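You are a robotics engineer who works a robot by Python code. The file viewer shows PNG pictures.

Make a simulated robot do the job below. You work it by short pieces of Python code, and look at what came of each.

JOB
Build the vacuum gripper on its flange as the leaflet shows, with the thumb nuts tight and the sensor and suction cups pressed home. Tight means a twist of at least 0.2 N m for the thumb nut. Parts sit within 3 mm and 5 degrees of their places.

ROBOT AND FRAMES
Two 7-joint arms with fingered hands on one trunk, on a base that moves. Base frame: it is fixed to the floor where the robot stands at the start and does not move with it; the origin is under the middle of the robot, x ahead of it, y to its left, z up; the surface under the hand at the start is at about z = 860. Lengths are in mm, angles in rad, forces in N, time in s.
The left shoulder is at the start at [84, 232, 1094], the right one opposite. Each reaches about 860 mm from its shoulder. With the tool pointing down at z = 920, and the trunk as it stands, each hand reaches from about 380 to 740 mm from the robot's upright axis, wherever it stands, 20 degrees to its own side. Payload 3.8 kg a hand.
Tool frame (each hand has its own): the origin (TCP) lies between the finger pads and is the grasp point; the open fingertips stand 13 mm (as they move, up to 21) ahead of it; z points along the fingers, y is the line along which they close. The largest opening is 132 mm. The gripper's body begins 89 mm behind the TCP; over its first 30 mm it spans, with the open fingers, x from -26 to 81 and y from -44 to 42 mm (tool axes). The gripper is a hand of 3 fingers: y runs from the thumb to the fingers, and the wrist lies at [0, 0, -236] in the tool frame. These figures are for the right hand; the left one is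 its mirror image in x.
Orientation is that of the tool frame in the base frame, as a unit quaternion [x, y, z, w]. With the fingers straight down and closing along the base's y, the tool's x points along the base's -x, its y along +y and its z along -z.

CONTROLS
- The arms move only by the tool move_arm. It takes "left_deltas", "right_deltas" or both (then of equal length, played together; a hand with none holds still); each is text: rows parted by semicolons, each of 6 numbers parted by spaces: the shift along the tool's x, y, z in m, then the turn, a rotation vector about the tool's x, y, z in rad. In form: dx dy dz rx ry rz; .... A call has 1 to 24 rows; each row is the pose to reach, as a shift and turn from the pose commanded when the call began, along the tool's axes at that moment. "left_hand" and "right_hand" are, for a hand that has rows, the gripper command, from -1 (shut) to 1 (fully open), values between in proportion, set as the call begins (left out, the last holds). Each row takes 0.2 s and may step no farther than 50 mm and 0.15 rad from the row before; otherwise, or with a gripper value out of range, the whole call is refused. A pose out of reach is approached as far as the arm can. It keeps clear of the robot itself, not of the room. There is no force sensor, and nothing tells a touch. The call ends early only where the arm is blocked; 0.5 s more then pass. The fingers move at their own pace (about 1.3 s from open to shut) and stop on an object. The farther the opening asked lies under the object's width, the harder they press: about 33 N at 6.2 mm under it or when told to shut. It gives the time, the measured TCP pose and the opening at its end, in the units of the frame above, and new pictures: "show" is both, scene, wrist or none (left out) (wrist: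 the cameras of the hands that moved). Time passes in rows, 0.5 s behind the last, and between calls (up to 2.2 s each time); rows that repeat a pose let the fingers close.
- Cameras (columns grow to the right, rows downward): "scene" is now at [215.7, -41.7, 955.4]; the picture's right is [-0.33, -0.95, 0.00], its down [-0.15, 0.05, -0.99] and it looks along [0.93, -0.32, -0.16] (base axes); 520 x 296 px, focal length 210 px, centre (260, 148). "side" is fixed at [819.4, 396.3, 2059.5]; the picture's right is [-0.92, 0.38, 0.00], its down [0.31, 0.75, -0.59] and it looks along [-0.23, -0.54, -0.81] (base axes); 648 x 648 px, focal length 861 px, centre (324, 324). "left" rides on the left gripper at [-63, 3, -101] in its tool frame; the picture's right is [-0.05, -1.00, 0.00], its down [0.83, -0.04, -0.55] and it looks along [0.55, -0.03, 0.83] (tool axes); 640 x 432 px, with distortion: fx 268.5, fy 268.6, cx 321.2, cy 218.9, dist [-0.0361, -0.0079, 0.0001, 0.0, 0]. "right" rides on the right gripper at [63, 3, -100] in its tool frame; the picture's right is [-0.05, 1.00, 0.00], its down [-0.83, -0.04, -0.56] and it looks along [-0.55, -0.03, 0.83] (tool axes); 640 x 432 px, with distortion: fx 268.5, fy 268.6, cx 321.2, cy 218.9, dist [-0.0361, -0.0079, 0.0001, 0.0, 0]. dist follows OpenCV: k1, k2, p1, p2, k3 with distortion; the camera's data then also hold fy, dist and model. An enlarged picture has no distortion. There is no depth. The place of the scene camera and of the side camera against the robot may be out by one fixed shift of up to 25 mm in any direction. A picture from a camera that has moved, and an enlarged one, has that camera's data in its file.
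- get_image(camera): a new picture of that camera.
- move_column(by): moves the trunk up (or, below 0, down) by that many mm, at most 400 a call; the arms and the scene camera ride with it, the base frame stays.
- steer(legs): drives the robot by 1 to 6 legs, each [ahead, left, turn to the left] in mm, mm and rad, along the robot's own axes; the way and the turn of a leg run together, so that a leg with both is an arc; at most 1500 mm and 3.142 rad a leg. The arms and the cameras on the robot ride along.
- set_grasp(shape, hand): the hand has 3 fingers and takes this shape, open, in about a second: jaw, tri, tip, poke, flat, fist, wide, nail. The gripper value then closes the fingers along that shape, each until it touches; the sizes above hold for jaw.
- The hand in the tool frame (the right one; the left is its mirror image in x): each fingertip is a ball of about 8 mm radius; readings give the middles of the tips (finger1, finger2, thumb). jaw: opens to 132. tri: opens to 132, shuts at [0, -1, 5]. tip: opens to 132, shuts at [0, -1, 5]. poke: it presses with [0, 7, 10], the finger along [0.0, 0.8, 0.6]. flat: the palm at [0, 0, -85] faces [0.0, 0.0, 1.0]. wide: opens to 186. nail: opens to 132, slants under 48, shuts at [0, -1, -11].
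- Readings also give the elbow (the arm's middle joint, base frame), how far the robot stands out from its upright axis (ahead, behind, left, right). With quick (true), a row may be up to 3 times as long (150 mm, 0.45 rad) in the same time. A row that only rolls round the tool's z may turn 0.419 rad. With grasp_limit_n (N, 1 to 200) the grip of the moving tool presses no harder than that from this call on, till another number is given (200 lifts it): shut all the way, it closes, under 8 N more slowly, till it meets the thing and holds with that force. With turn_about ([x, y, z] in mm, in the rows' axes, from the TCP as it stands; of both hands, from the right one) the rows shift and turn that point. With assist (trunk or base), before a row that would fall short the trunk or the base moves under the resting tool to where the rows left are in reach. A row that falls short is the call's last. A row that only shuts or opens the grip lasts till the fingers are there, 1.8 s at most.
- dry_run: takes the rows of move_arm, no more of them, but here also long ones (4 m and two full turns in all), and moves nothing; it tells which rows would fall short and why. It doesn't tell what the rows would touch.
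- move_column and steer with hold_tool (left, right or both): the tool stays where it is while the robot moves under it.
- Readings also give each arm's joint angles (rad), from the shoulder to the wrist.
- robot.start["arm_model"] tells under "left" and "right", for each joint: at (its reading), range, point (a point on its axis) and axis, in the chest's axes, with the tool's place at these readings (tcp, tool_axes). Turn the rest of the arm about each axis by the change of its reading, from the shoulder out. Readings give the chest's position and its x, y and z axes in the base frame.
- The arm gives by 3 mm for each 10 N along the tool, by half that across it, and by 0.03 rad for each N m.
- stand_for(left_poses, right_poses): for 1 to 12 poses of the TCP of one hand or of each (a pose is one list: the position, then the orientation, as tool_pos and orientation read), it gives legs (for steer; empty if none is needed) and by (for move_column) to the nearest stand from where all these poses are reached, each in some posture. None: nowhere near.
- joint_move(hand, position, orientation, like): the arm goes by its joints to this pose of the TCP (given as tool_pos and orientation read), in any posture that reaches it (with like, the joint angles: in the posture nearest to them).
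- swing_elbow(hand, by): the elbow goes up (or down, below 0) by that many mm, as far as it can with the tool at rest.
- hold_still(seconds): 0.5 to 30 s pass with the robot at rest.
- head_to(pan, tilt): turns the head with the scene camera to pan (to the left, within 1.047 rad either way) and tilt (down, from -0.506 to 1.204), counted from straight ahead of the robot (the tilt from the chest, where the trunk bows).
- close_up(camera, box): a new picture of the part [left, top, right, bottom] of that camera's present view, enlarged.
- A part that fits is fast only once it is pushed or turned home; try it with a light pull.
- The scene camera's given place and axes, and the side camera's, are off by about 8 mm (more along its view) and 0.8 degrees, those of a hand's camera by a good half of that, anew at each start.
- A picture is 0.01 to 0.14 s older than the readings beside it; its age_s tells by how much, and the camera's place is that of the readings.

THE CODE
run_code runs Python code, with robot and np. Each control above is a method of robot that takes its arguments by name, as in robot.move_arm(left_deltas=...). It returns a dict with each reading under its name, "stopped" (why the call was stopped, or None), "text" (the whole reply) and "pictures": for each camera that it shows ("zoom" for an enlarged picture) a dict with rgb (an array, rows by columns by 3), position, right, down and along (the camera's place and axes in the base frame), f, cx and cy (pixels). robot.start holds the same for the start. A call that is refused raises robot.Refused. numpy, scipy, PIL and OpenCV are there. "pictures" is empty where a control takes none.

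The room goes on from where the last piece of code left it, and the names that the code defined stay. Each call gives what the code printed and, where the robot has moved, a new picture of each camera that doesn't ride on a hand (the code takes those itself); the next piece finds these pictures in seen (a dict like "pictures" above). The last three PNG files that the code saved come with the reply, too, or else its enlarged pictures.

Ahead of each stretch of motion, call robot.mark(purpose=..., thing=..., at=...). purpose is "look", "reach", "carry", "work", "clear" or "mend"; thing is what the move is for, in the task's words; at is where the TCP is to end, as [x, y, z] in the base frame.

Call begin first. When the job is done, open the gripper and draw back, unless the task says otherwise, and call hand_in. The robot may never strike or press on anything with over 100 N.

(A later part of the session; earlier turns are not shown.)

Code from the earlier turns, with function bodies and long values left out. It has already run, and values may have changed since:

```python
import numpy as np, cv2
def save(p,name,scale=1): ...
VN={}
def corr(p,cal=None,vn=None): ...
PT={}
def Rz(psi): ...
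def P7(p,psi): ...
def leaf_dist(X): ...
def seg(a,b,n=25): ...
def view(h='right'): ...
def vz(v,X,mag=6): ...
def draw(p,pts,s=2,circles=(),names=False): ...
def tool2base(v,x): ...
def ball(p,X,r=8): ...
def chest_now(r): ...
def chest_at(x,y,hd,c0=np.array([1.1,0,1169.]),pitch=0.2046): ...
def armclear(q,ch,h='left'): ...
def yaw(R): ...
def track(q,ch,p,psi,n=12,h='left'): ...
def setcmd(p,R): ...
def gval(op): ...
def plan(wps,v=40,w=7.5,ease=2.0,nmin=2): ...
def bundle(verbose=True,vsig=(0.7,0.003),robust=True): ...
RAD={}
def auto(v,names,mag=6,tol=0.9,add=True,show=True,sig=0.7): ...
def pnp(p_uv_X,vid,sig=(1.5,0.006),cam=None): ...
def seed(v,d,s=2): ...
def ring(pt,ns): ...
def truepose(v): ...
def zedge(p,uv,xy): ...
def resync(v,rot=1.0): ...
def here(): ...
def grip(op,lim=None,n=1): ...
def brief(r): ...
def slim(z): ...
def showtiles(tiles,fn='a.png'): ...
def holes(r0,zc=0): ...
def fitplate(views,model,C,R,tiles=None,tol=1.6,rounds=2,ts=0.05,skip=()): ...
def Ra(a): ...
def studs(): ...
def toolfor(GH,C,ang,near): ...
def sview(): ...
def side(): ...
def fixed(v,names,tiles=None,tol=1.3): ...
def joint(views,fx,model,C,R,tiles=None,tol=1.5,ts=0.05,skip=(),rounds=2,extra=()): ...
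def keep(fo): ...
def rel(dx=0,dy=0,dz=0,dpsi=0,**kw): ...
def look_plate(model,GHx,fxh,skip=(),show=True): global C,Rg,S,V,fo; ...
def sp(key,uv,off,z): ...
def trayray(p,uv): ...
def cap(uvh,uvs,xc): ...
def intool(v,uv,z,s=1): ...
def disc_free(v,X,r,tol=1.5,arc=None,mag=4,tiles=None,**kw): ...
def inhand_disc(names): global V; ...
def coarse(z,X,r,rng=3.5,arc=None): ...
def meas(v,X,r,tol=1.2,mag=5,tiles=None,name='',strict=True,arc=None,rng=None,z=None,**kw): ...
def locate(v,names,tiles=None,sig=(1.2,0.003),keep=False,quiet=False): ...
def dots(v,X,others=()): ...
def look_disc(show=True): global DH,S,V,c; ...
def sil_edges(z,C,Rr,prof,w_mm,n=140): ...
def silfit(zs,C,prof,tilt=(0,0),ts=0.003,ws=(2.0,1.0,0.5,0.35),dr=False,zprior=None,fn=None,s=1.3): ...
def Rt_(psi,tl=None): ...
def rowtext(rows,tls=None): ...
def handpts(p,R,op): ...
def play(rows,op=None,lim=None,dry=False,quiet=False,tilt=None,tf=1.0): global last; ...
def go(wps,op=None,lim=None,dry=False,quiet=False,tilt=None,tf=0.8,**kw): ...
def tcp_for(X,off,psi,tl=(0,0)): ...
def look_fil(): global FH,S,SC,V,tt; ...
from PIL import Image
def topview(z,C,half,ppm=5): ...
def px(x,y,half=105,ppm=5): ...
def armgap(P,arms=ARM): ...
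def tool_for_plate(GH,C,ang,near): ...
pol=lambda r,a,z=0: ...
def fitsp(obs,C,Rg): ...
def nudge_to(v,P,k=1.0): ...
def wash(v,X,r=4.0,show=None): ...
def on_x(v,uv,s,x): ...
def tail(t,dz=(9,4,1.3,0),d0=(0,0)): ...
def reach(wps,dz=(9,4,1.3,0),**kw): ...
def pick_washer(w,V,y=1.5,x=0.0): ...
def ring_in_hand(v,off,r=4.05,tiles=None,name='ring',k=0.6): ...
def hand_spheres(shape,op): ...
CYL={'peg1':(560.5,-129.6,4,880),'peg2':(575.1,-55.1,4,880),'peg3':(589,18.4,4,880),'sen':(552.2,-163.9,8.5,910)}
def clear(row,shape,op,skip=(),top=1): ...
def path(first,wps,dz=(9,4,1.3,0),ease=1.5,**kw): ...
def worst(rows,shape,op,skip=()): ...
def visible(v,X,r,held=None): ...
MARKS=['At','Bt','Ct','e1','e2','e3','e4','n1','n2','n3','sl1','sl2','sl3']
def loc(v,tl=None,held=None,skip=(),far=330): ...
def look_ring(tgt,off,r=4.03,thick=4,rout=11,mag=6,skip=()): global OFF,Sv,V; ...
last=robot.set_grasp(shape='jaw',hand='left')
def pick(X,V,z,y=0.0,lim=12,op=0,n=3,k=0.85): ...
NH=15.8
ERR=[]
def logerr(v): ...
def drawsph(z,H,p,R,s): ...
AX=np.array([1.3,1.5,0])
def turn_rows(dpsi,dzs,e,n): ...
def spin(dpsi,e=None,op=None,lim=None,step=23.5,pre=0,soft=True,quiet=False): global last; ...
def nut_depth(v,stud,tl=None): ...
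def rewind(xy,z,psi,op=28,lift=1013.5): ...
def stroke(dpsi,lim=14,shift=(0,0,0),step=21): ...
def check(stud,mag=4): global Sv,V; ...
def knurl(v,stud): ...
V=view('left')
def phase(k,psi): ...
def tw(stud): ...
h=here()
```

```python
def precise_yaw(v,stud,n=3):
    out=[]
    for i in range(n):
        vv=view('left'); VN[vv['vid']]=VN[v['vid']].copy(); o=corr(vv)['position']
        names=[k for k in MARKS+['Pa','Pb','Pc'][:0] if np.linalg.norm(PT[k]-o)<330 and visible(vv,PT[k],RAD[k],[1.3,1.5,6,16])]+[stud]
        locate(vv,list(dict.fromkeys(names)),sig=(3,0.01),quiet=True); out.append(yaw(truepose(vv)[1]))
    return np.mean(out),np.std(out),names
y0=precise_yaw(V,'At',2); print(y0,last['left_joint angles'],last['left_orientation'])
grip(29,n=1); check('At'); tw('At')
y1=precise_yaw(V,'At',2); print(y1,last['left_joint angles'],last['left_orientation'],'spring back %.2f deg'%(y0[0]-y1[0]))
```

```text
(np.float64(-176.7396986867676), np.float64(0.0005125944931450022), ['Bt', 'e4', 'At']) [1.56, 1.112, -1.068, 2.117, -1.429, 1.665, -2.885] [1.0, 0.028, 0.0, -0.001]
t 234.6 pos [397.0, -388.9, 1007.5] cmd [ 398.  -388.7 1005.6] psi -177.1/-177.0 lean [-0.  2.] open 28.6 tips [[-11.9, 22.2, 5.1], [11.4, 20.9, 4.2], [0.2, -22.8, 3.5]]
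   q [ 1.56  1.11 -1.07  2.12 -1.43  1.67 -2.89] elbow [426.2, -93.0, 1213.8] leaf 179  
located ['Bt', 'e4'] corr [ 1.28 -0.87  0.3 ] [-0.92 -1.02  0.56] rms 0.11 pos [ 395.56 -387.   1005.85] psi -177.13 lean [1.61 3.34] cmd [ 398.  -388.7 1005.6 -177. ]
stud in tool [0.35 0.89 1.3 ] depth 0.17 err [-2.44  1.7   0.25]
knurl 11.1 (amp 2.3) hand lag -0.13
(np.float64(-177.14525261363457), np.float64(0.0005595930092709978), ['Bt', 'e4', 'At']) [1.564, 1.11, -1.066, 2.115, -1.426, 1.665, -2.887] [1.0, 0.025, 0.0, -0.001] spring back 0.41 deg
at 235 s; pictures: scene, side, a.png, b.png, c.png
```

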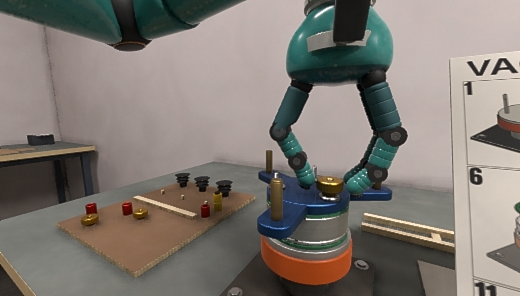

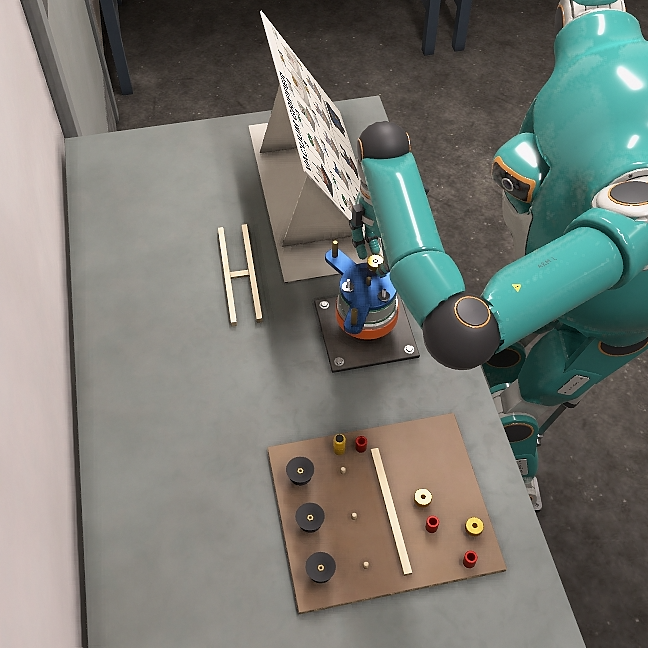

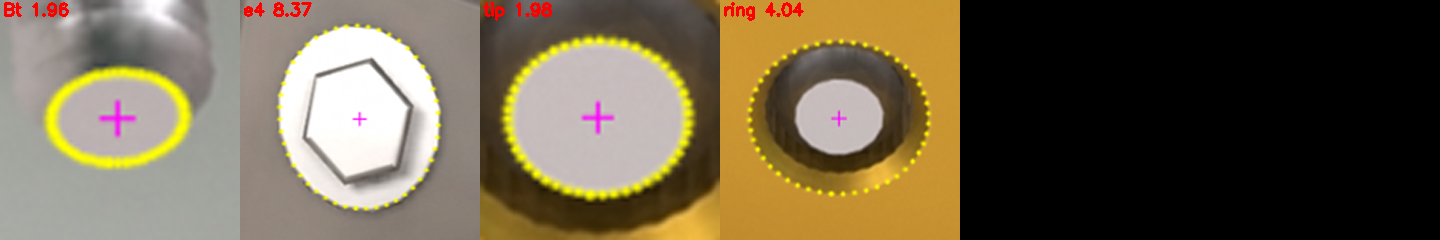

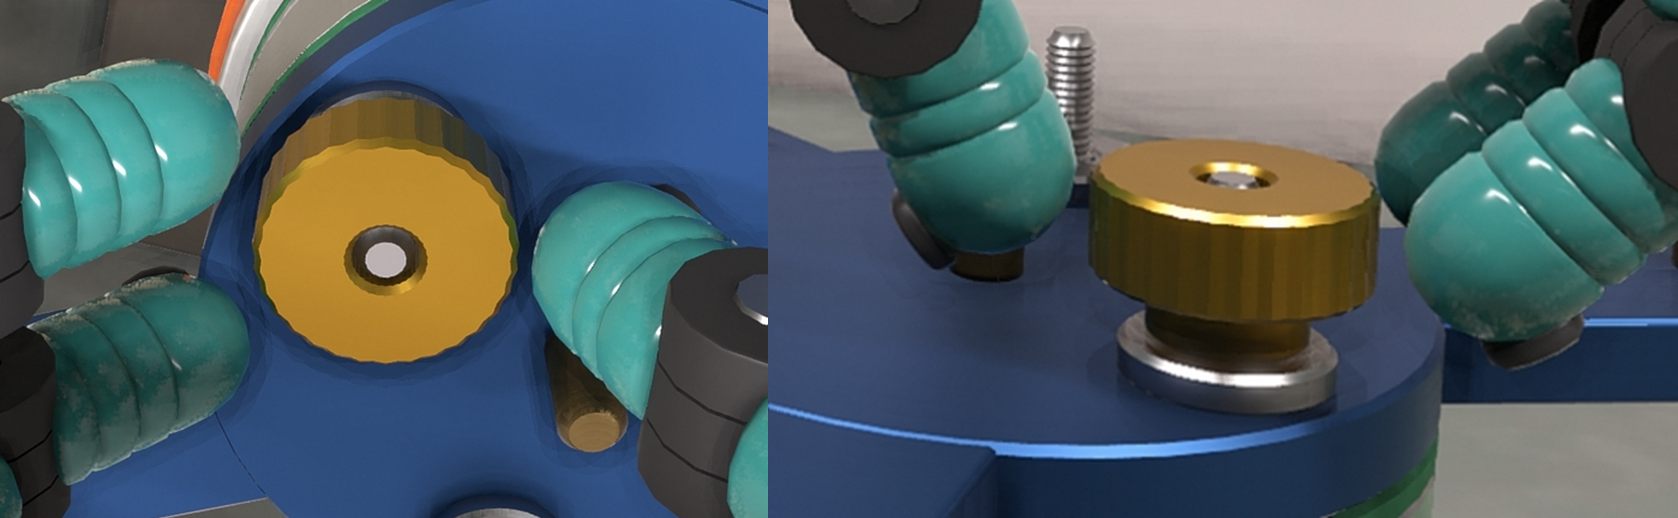

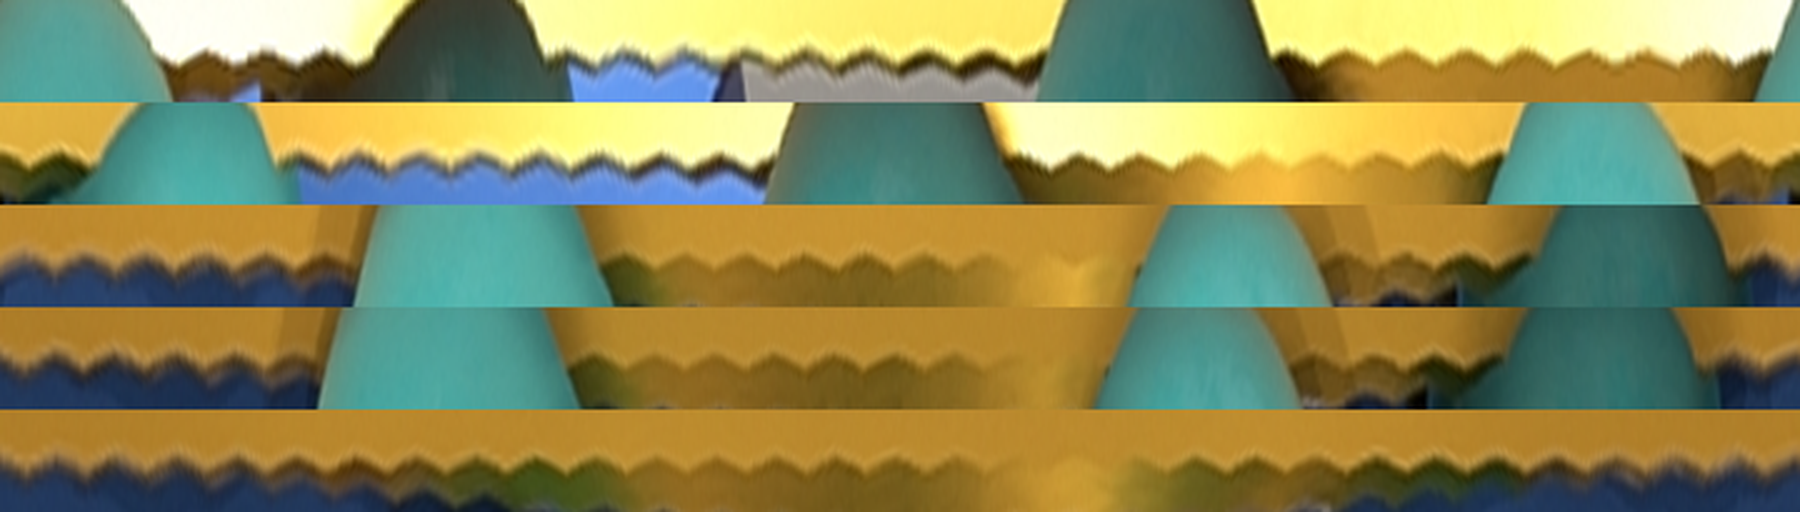

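```python
XYA=np.array([397.7,-388.5])
rewind(XYA,1004.6,108,op=29); check('At'); tw('At')
stroke(-42,lim=28,step=12); check('At'); tw('At')
```

```text
t 238.4 pos [397.5, -389.3, 1007.2] cmd [ 397.7 -388.5 1004.6] psi 107.8/108.0 lean [ 2. -1.] open 28.3 tips [[-11.9, 22.2, 5.1], [12.0, 22.8, 5.0], [0.2, -22.8, 3.5]]
   q [ 1.78  1.17 -1.35  2.12 -1.35  1.48  2.05] elbow [416.3, -90.4, 1266.6] leaf 178  
located ['Bt', 'Ct'] corr [-0.49 -0.   -0.04] [ 0.07  0.11 -0.95] rms 0.08 pos [ 397.41 -387.   1005.76] psi 107.70 lean [ 2.35 -1.02] cmd [ 397.7 -388.5 1004.6  108. ]
stud in tool [0.38 1.65 1.2 ] depth 0.18 err [-0.29  1.5   1.16]
knurl 10.8 (amp 2.3) hand lag -0.30
t 240.7 pos [395.9, -390.7, 1005.5] cmd [ 397.7 -388.5 1004.6] psi 66.1/66.0 lean [-1. -3.] open 17.5 tips [[-12.8, 16.0, 4.6], [11.3, 13.4, 4.6], [-0.3, -16.5, 3.3]]
   q [ 1.75  1.16 -1.31  2.12 -1.36  1.5   1.33] elbow [419.0, -93.1, 1257.4] leaf 176  
located ['Bt', 'Ct', 'e3'] corr [ 0.21 -1.35 -0.28] [-0.79 -1.14  1.94] rms 0.15 pos [ 397.58 -389.36 1004.75] psi 66.10 lean [ 0.77 -4.99] cmd [ 397.7 -388.5 1004.6   66. ]
stud in tool [-0.7   2.09  0.19] depth 0.15 err [-0.12 -0.86  0.15]
knurl 8.1 (amp 1.7) hand lag 0.10
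at 241 s; pictures: scene, side, a.png, b.png, c.png
```

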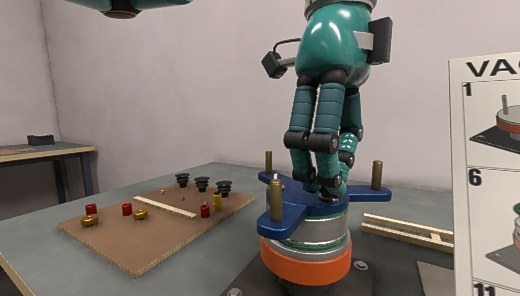

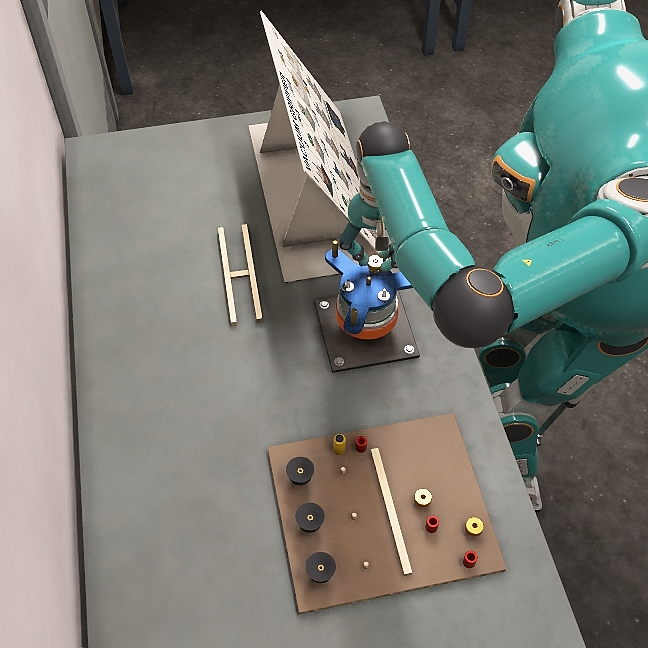

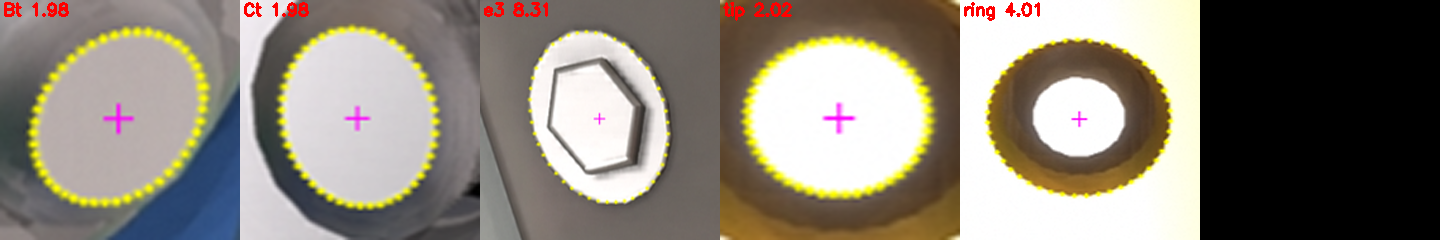

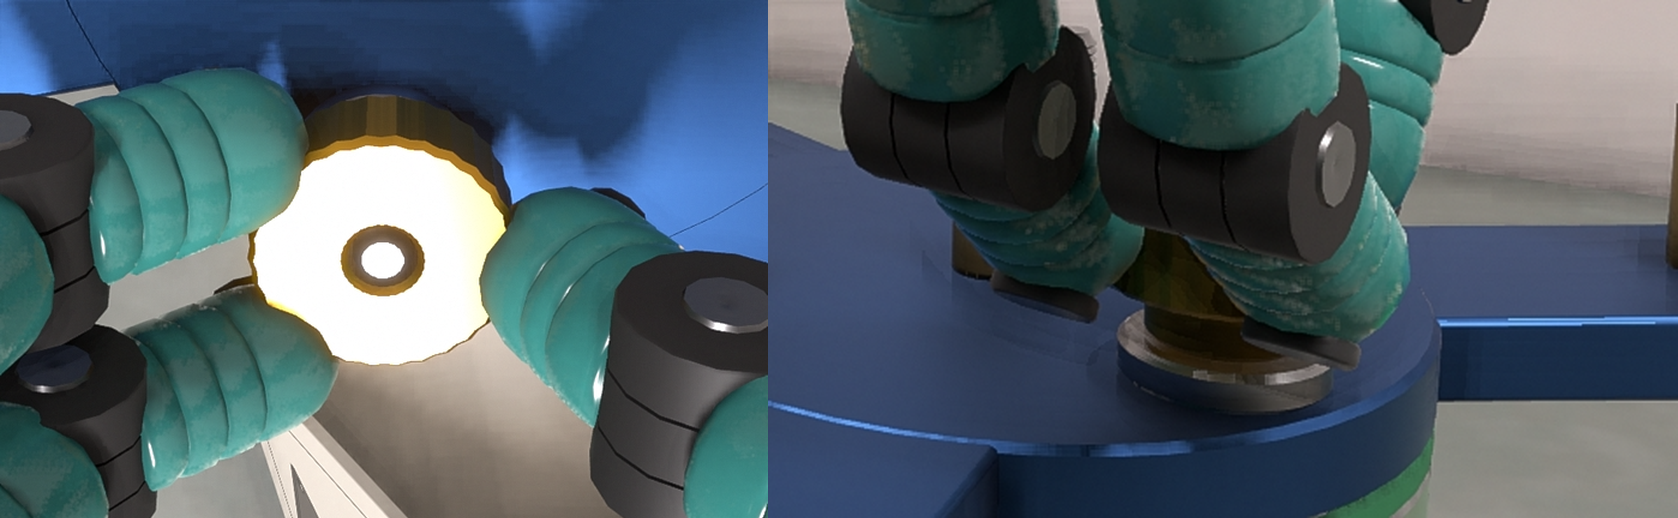

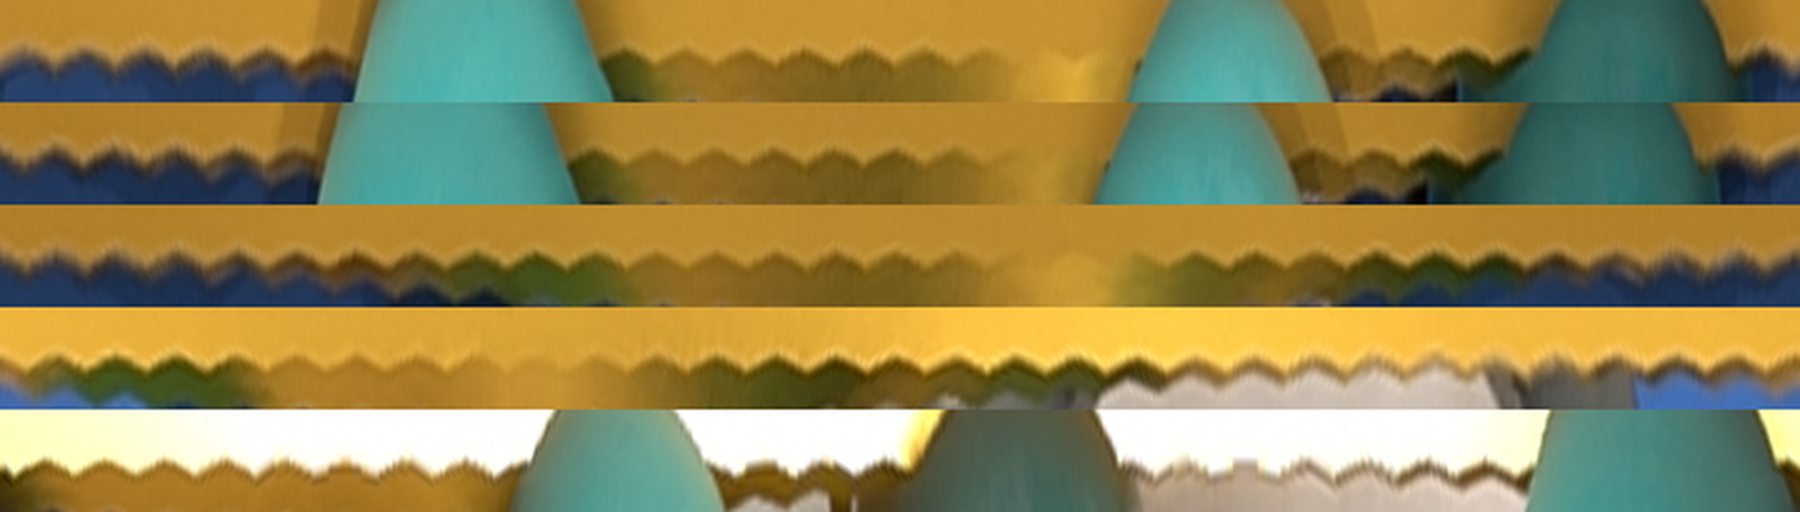

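```python
h=here(); play([h+[0,0,0,-a] for a in(3,6)],op=0,lim=200); check('At'); tw('At')
```

```text
t 241.3 pos [395.9, -390.8, 1005.3] cmd [ 397.7 -388.5 1004.6] psi 60.7/60.0 lean [-4. -0.] open 17.7 tips [[-12.8, 16.0, 4.6], [11.3, 13.4, 4.6], [-0.3, -16.5, 3.3]]
   q [ 1.74  1.16 -1.3   2.11 -1.36  1.51  1.23] elbow [422.2, -93.3, 1254.4] leaf 175  
located ['Bt', 'Ct', 'e3'] corr [ 0.58 -1.3  -1.07] [-2.47 -0.74  2.25] rms 0.17 pos [ 397.61 -389.53 1004.57] psi 60.65 lean [-2.8  -1.77] cmd [ 397.7 -388.5 1004.6   60. ]
stud in tool [-0.63  2.26  0.02] depth 0.13 err [-0.09 -1.03 -0.03]
knurl 3.4 (amp 1.9) hand lag 0.65
at 241 s; pictures: scene, side, a.png, b.png, c.png
```

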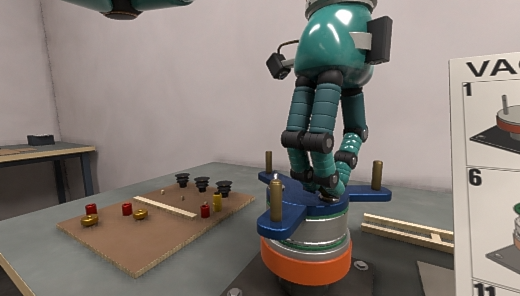

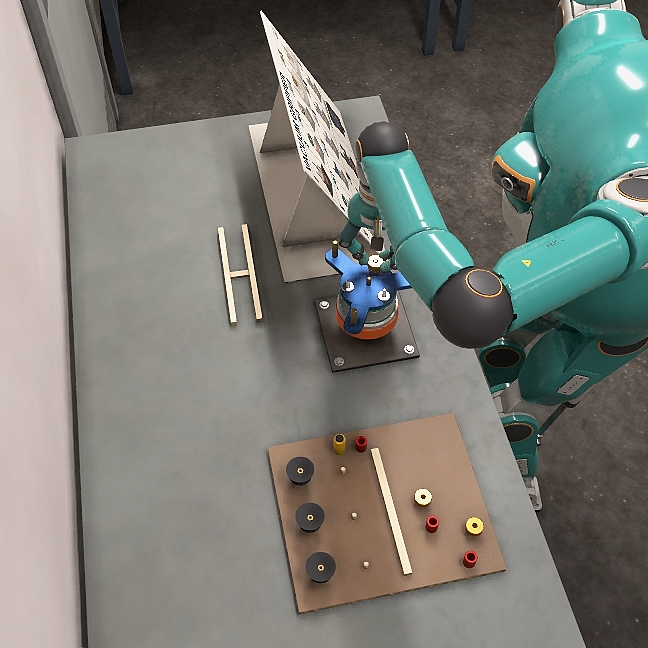

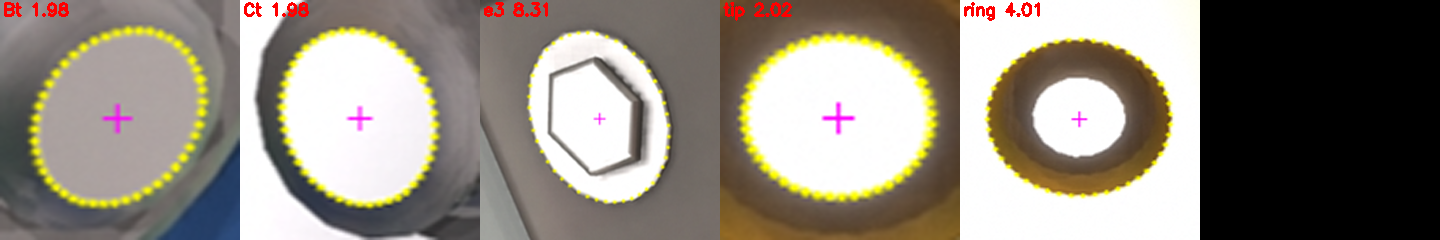

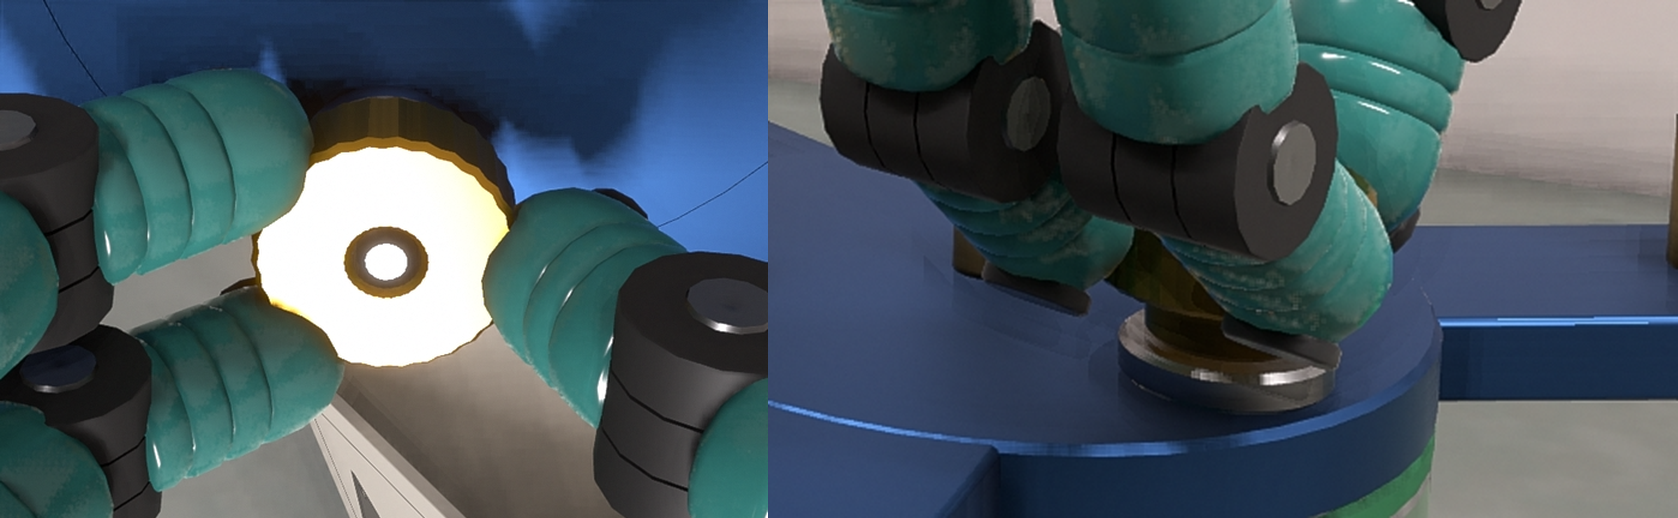

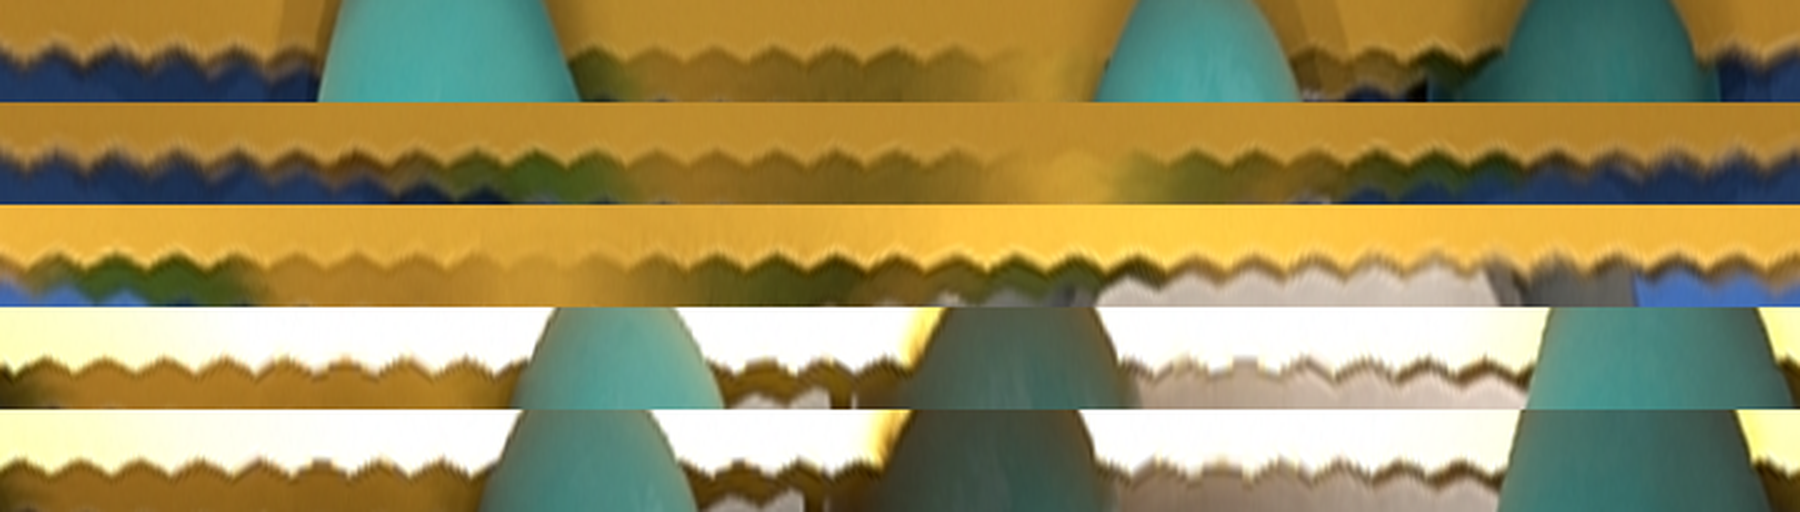

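```python
y0=precise_yaw(V,'At',1)
robot.mark(purpose='clear',thing='thumb nut',at=[400,-380,1040])
grip(30,n=1); check('At'); tw('At')
y1=precise_yaw(V,'At',1); print('spring back %.2f deg = %.2f N m'%(y0[0]-y1[0],np.radians(y0[0]-y1[0])/0.03))
```

```text
t 242.4 pos [395.8, -389.3, 1004.9] cmd [ 397.7 -388.5 1004.6] psi 59.8/60.0 lean [-6. -1.] open 31.0 tips [[-11.8, 23.4, 5.7], [12.1, 23.7, 5.0], [0.4, -23.3, 4.1]]
   q [ 1.74  1.16 -1.3   2.12 -1.37  1.51  1.22] elbow [421.8, -91.8, 1251.7] leaf 178  
located ['Bt', 'Ct', 'e3'] corr [-0.26 -0.48 -1.68] [-1.   -0.64 -0.03] rms 0.09 pos [ 397.27 -386.96 1003.96] psi 59.73 lean [-2.29 -0.52] cmd [ 397.7 -388.5 1004.6   60. ]
stud in tool [ 1.46  0.68 -0.59] depth 0.11 err [-0.43  1.54 -0.64]
knurl 4.2 (amp 2.5) hand lag -0.27
spring back 0.93 deg = 0.54 N m
at 242 s; pictures: scene, side, a.png, b.png, c.png
```

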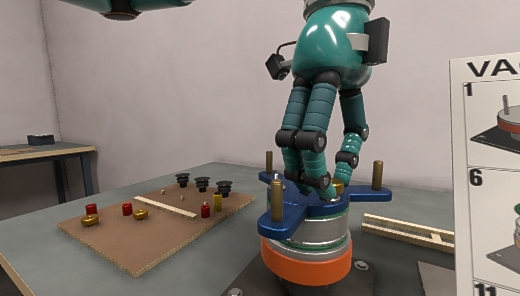

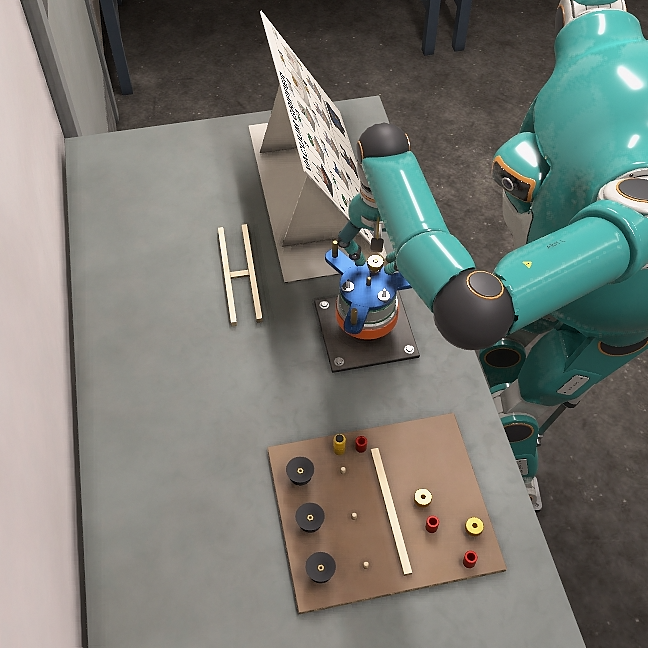

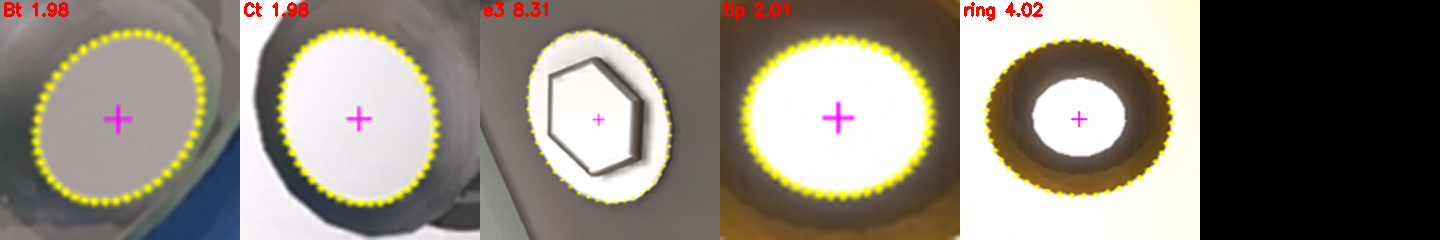

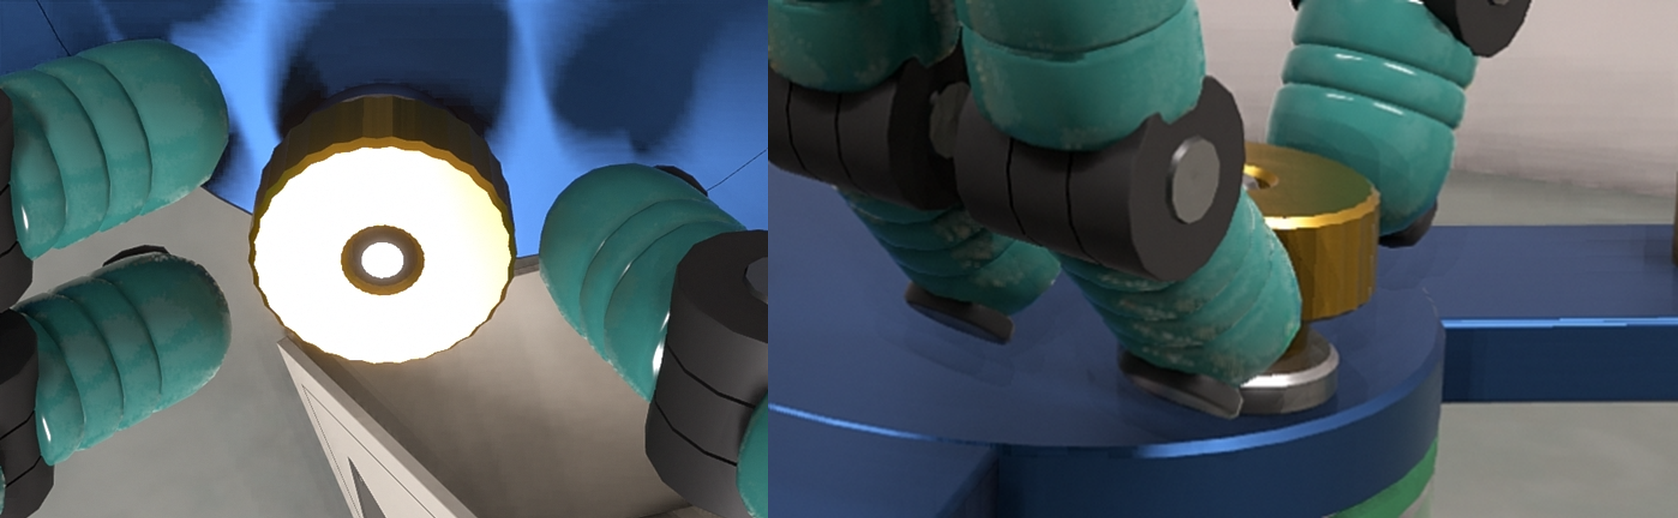

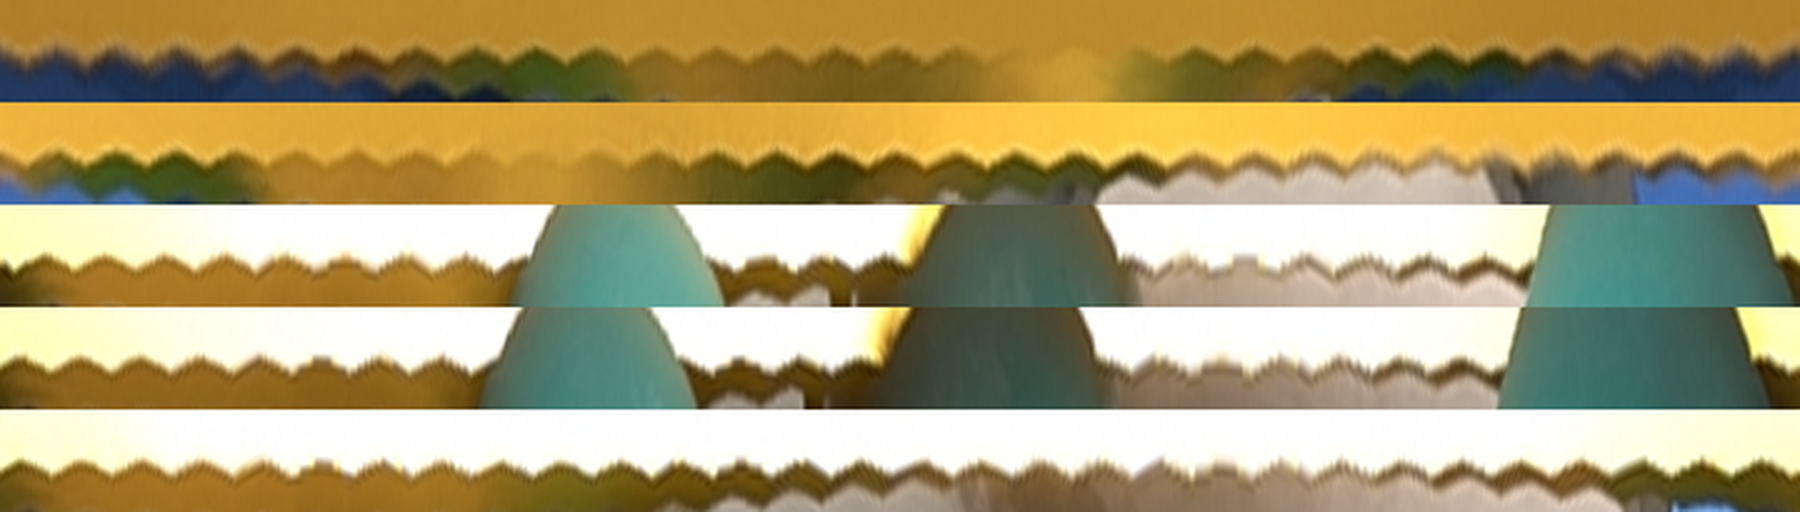

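```python
def hand_spheres(shape,op):
    out=[]
    if shape=='nail':
        s=(op-23)/2; ch=[[(x,20.5+s,-13),(x,42+s,-21),(x,58.5+s*0.6,-51),(x,30,-100)] for x in(-12,12)]+[[(0,-21-s,-13),(0,-41-s,-21),(0,-57-s*0.6,-51),(0,-30,-100)]]
    else:
        y=op/2+8; ch=[[(x,y,3),(x,y+17,-11),(x,y+31,-43),(x,30,-100)] for x in(-12,12)]+[[(0,-y-2,2.5),(0,-y-11,-17),(0,-y-27,-46),(0,-30,-100)]]
    for c_ in ch:
        c_=np.array(c_,float)+[1.3,1.5,0]; rr=[8.7,10.5,11.5,12]
        for i in range(3):
            for t_ in np.linspace(0,1,7): out.append(np.r_[c_[i]+(c_[i+1]-c_[i])*t_,rr[i] if t_==0 else rr[i+1] if t_==1 else 8.8 if i<2 else 11])
    return np.array(out)
CYL.pop('n1'); CYL['At']=(*PT['At'][:2],13.2,1004.8)
CT=np.array([-0.9,1.0,0.0]); CF=np.array([-1.8,0.6,0.3])
def cmd_for(X,off,psi,c_): return np.r_[np.array(X)-Rz(psi)@(np.array(off,float)-AX)-c_,psi]
for nm in('n2','n3'): print(nm,[(ps,clear(np.r_[PT[nm][:2],885.5,ps],'jaw',36,[nm])[0]) for ps in range(30,171,15)])
Image.fromarray(np.zeros((8,8,3),np.uint8)).save('a.png')
```

```text
n2 [(30, (-2.3, 'sl2')), (45, (5.6, 'sl2')), (60, (11.4, 'strip21')), (75, (9.9, 'strip22')), (90, (9.9, 'strip24')), (105, (11.7, 'strip26')), (120, (15.1, 'strip28')), (135, (9.6, 'sl2')), (150, (1.7, 'sl2')), (165, (-4.6, 'sl2'))]
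n3 [(30, (17.5, 'sl3')), (45, (13.2, 'sl2')), (60, (9.1, 'sl2')), (75, (9.5, 'sl2')), (90, (14.4, 'sl2')), (105, (16.1, 'sl3')), (120, (8.0, 'sl3')), (135, (2.3, 'sl3')), (150, (0.5, 'sl3')), (165, (4.2, 'sl3'))]
at 242 s; pictures: a.png
```

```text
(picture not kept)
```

```python
robot.mark(purpose='reach',thing='thumb nut',at=[471,-40,885])
n=PT['n2']; t=cmd_for(n,[1.3,1.5,-0.7],110,CT); h=here()
rows=path([h+[0,0,6,0],h+[0,0,22,2]],[(405,-355,1045,68),(440,-200,1025,88),(466,-70,950,104),t],w=8.3,dz=(7,2.5,0))
print(len(rows),worst(rows[1:],'jaw',36,['n2']))
play(rows,op=36,lim=14)
V=view('left'); tl=[]; loc(V,tl); p,R=truepose(V); print('nut in tool',R.T@(n-p))
save(draw(vz(V,p+[0,0,5],2.2),['n2'],1.5),'a.png'); showtiles(tl,'b.png')
```

```text
17 (11.7, 'strip26')
t 246.2 pos [469.8, -40.8, 888.4] cmd [472.3 -40.5 885.4] psi 109.8/110.0 lean [-4.  1.] open 36.6 tips [[-12.1, 26.4, 5.3], [12.4, 26.5, 4.9], [-0.5, -27.9, 4.8]]
   q [ 1.24  1.97 -1.53  2.   -1.41  1.03  1.04] elbow [257.8, 100.0, 1274.1] leaf 458  
located ['n2', 'sl1', 'sl2'] corr [ 0.48 -0.75 -0.78] [-0.18  0.14  0.87] rms 0.88 pos [470.59 -40.07 885.35] psi 109.83 lean [-3.46  1.08] cmd [472.26 -40.53 885.37 110.  ]
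nut in tool [-0.25 -0.9  -0.73]
at 246 s; pictures: scene, side, a.png, b.png
```

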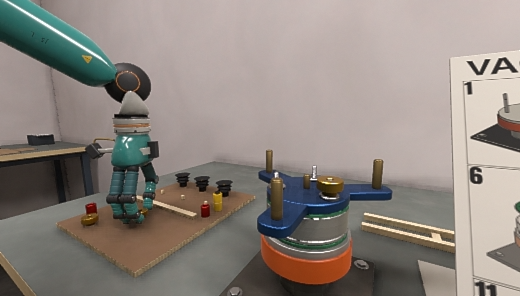

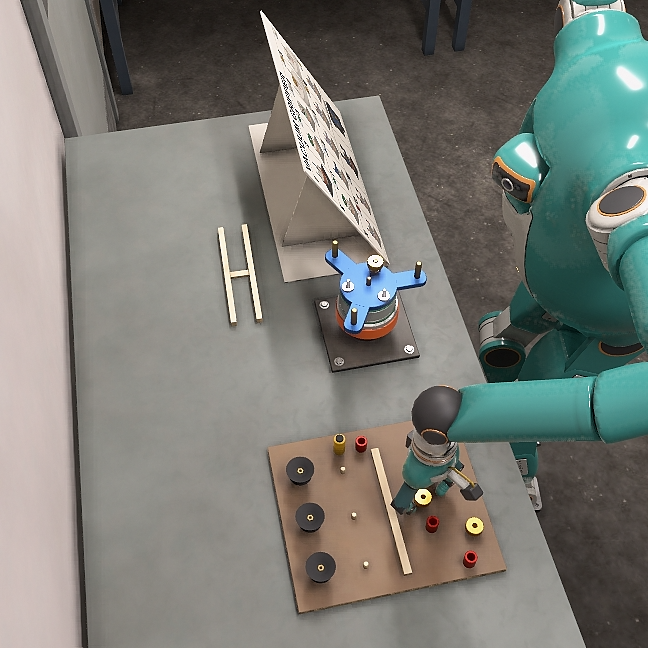

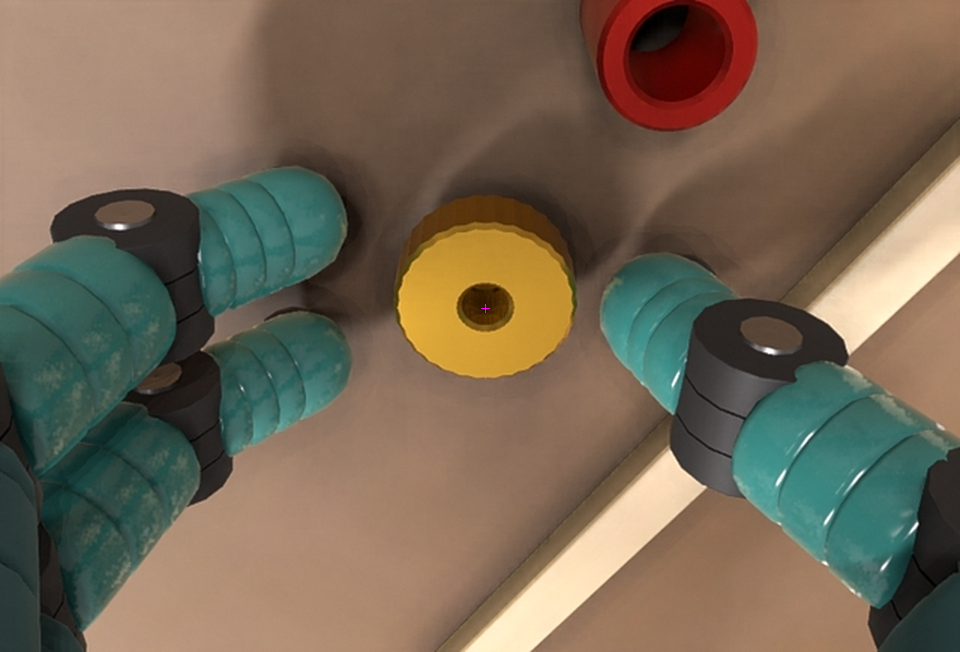

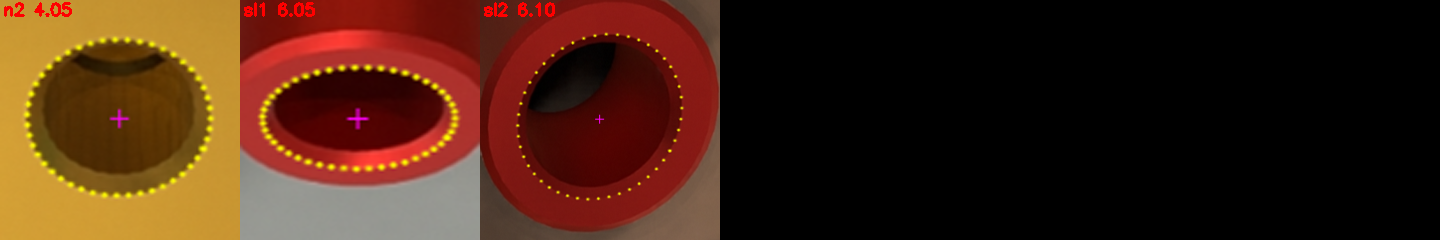

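```python
h=here()+np.r_[Rz(110)@np.array([-0.5,-1.0,0]),0]
play([h,h,h],op=0,lim=12)
MARKS.remove('n2'); CYL.pop('n2')
V=view('left'); tl=[]; loc(V,tl); OFF,m=ring_in_hand(V,[0,0.5,-0.7],4.03,tl); print('in hand',OFF,m['r'])
save(draw(vz(V,truepose(V)[0]+[0,0,5],3),[m['C']],1.2),'a.png')
```

```text
t 247.3 pos [469.9, -40.5, 888.7] cmd [473.  -39.7 885.4] psi 109.8/110.0 lean [-3. -0.] open 18.8 tips [[-11.9, 17.5, 6.3], [13.0, 16.6, 4.5], [-0.8, -20.3, 4.4]]
   q [ 1.24  1.97 -1.52  2.   -1.41  1.03  1.03] elbow [253.5, 99.7, 1273.2] leaf 458  
located ['sl1', 'sl2'] corr [-0.44 -1.65 -0.41] [0.33 0.1  1.25] rms 0.06 pos [471.3  -38.67 886.72] psi 109.83 lean [-2.95  1.7 ] cmd [473.03 -39.72 885.37 110.  ]
in hand [ 0.36  1.84 -0.15] 3.9947115781968447
at 247 s; pictures: scene, side, a.png
```

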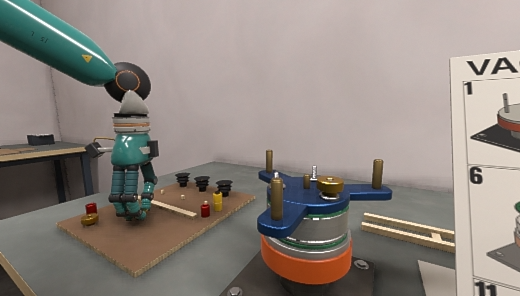

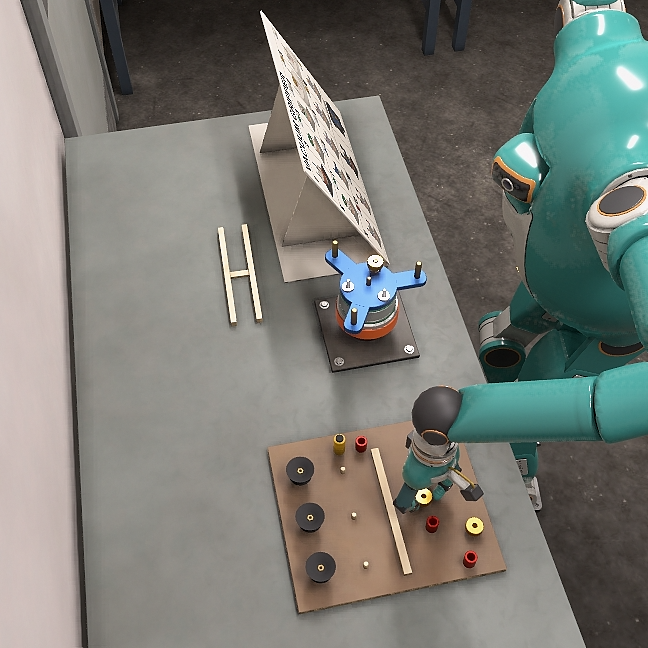

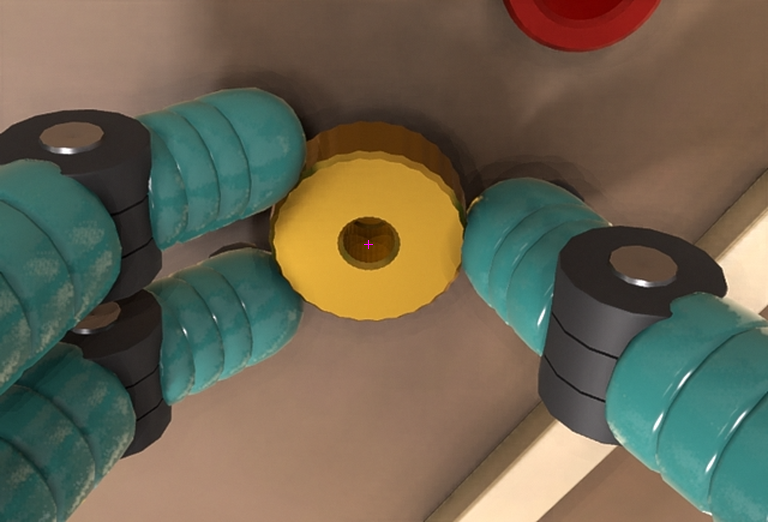

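```python
robot.mark(purpose='carry',thing='thumb nut',at=[452,-368,1008])
h=here(); t=cmd_for(PT['Bt']+[0,0,NH+3.5],OFF,162,CF)
rows=path([h+[0,0,1,0],h+[0,0,5,0],h+[0,-1,15,2]],[(470,-65,955,118),(462,-200,1035,137),(453,-335,1051,155),t],w=8.4,dz=(7,3,1,0))
print(len(rows),worst(rows[3:],'jaw',16))
play(rows)
d=look_ring('Bt',OFF,r=4.02,thick=NH,rout=16,mag=4); logerr(V); print(ERR[-1])
```

```text
19 (13.0, 'Bt')
t 251.6 pos [453.2, -369.7, 1023.4] cmd [ 454.3 -369.  1023.4] psi 161.7/162.0 lean [-1. -4.] open 18.9 tips [[-12.2, 15.7, 4.6], [12.1, 15.6, 4.8], [0.5, -18.6, 4.6]]
   q [ 1.78  1.24 -1.34  1.97 -1.32  1.53  2.78] elbow [410.4, -70.8, 1268.3] leaf 189  
located ['At', 'Ct'] corr [ 1.37 -0.88 -0.52] [-0.19 -0.32  0.85] rms 0.07 pos [ 452.68 -367.98 1023.18] psi 161.64 lean [ 0.55 -0.76] cmd [ 454.35 -369.04 1023.4   162.  ]
in hand [ 0.89  2.15 -0.36] r 4.03 res 0.02 | bottom centre minus target [ 1.29 -1.83  3.19]
[ 454.35 -369.04 1023.4   162.     -1.67    1.06   -0.22]
at 252 s; pictures: scene, side, b.png, a.png
```

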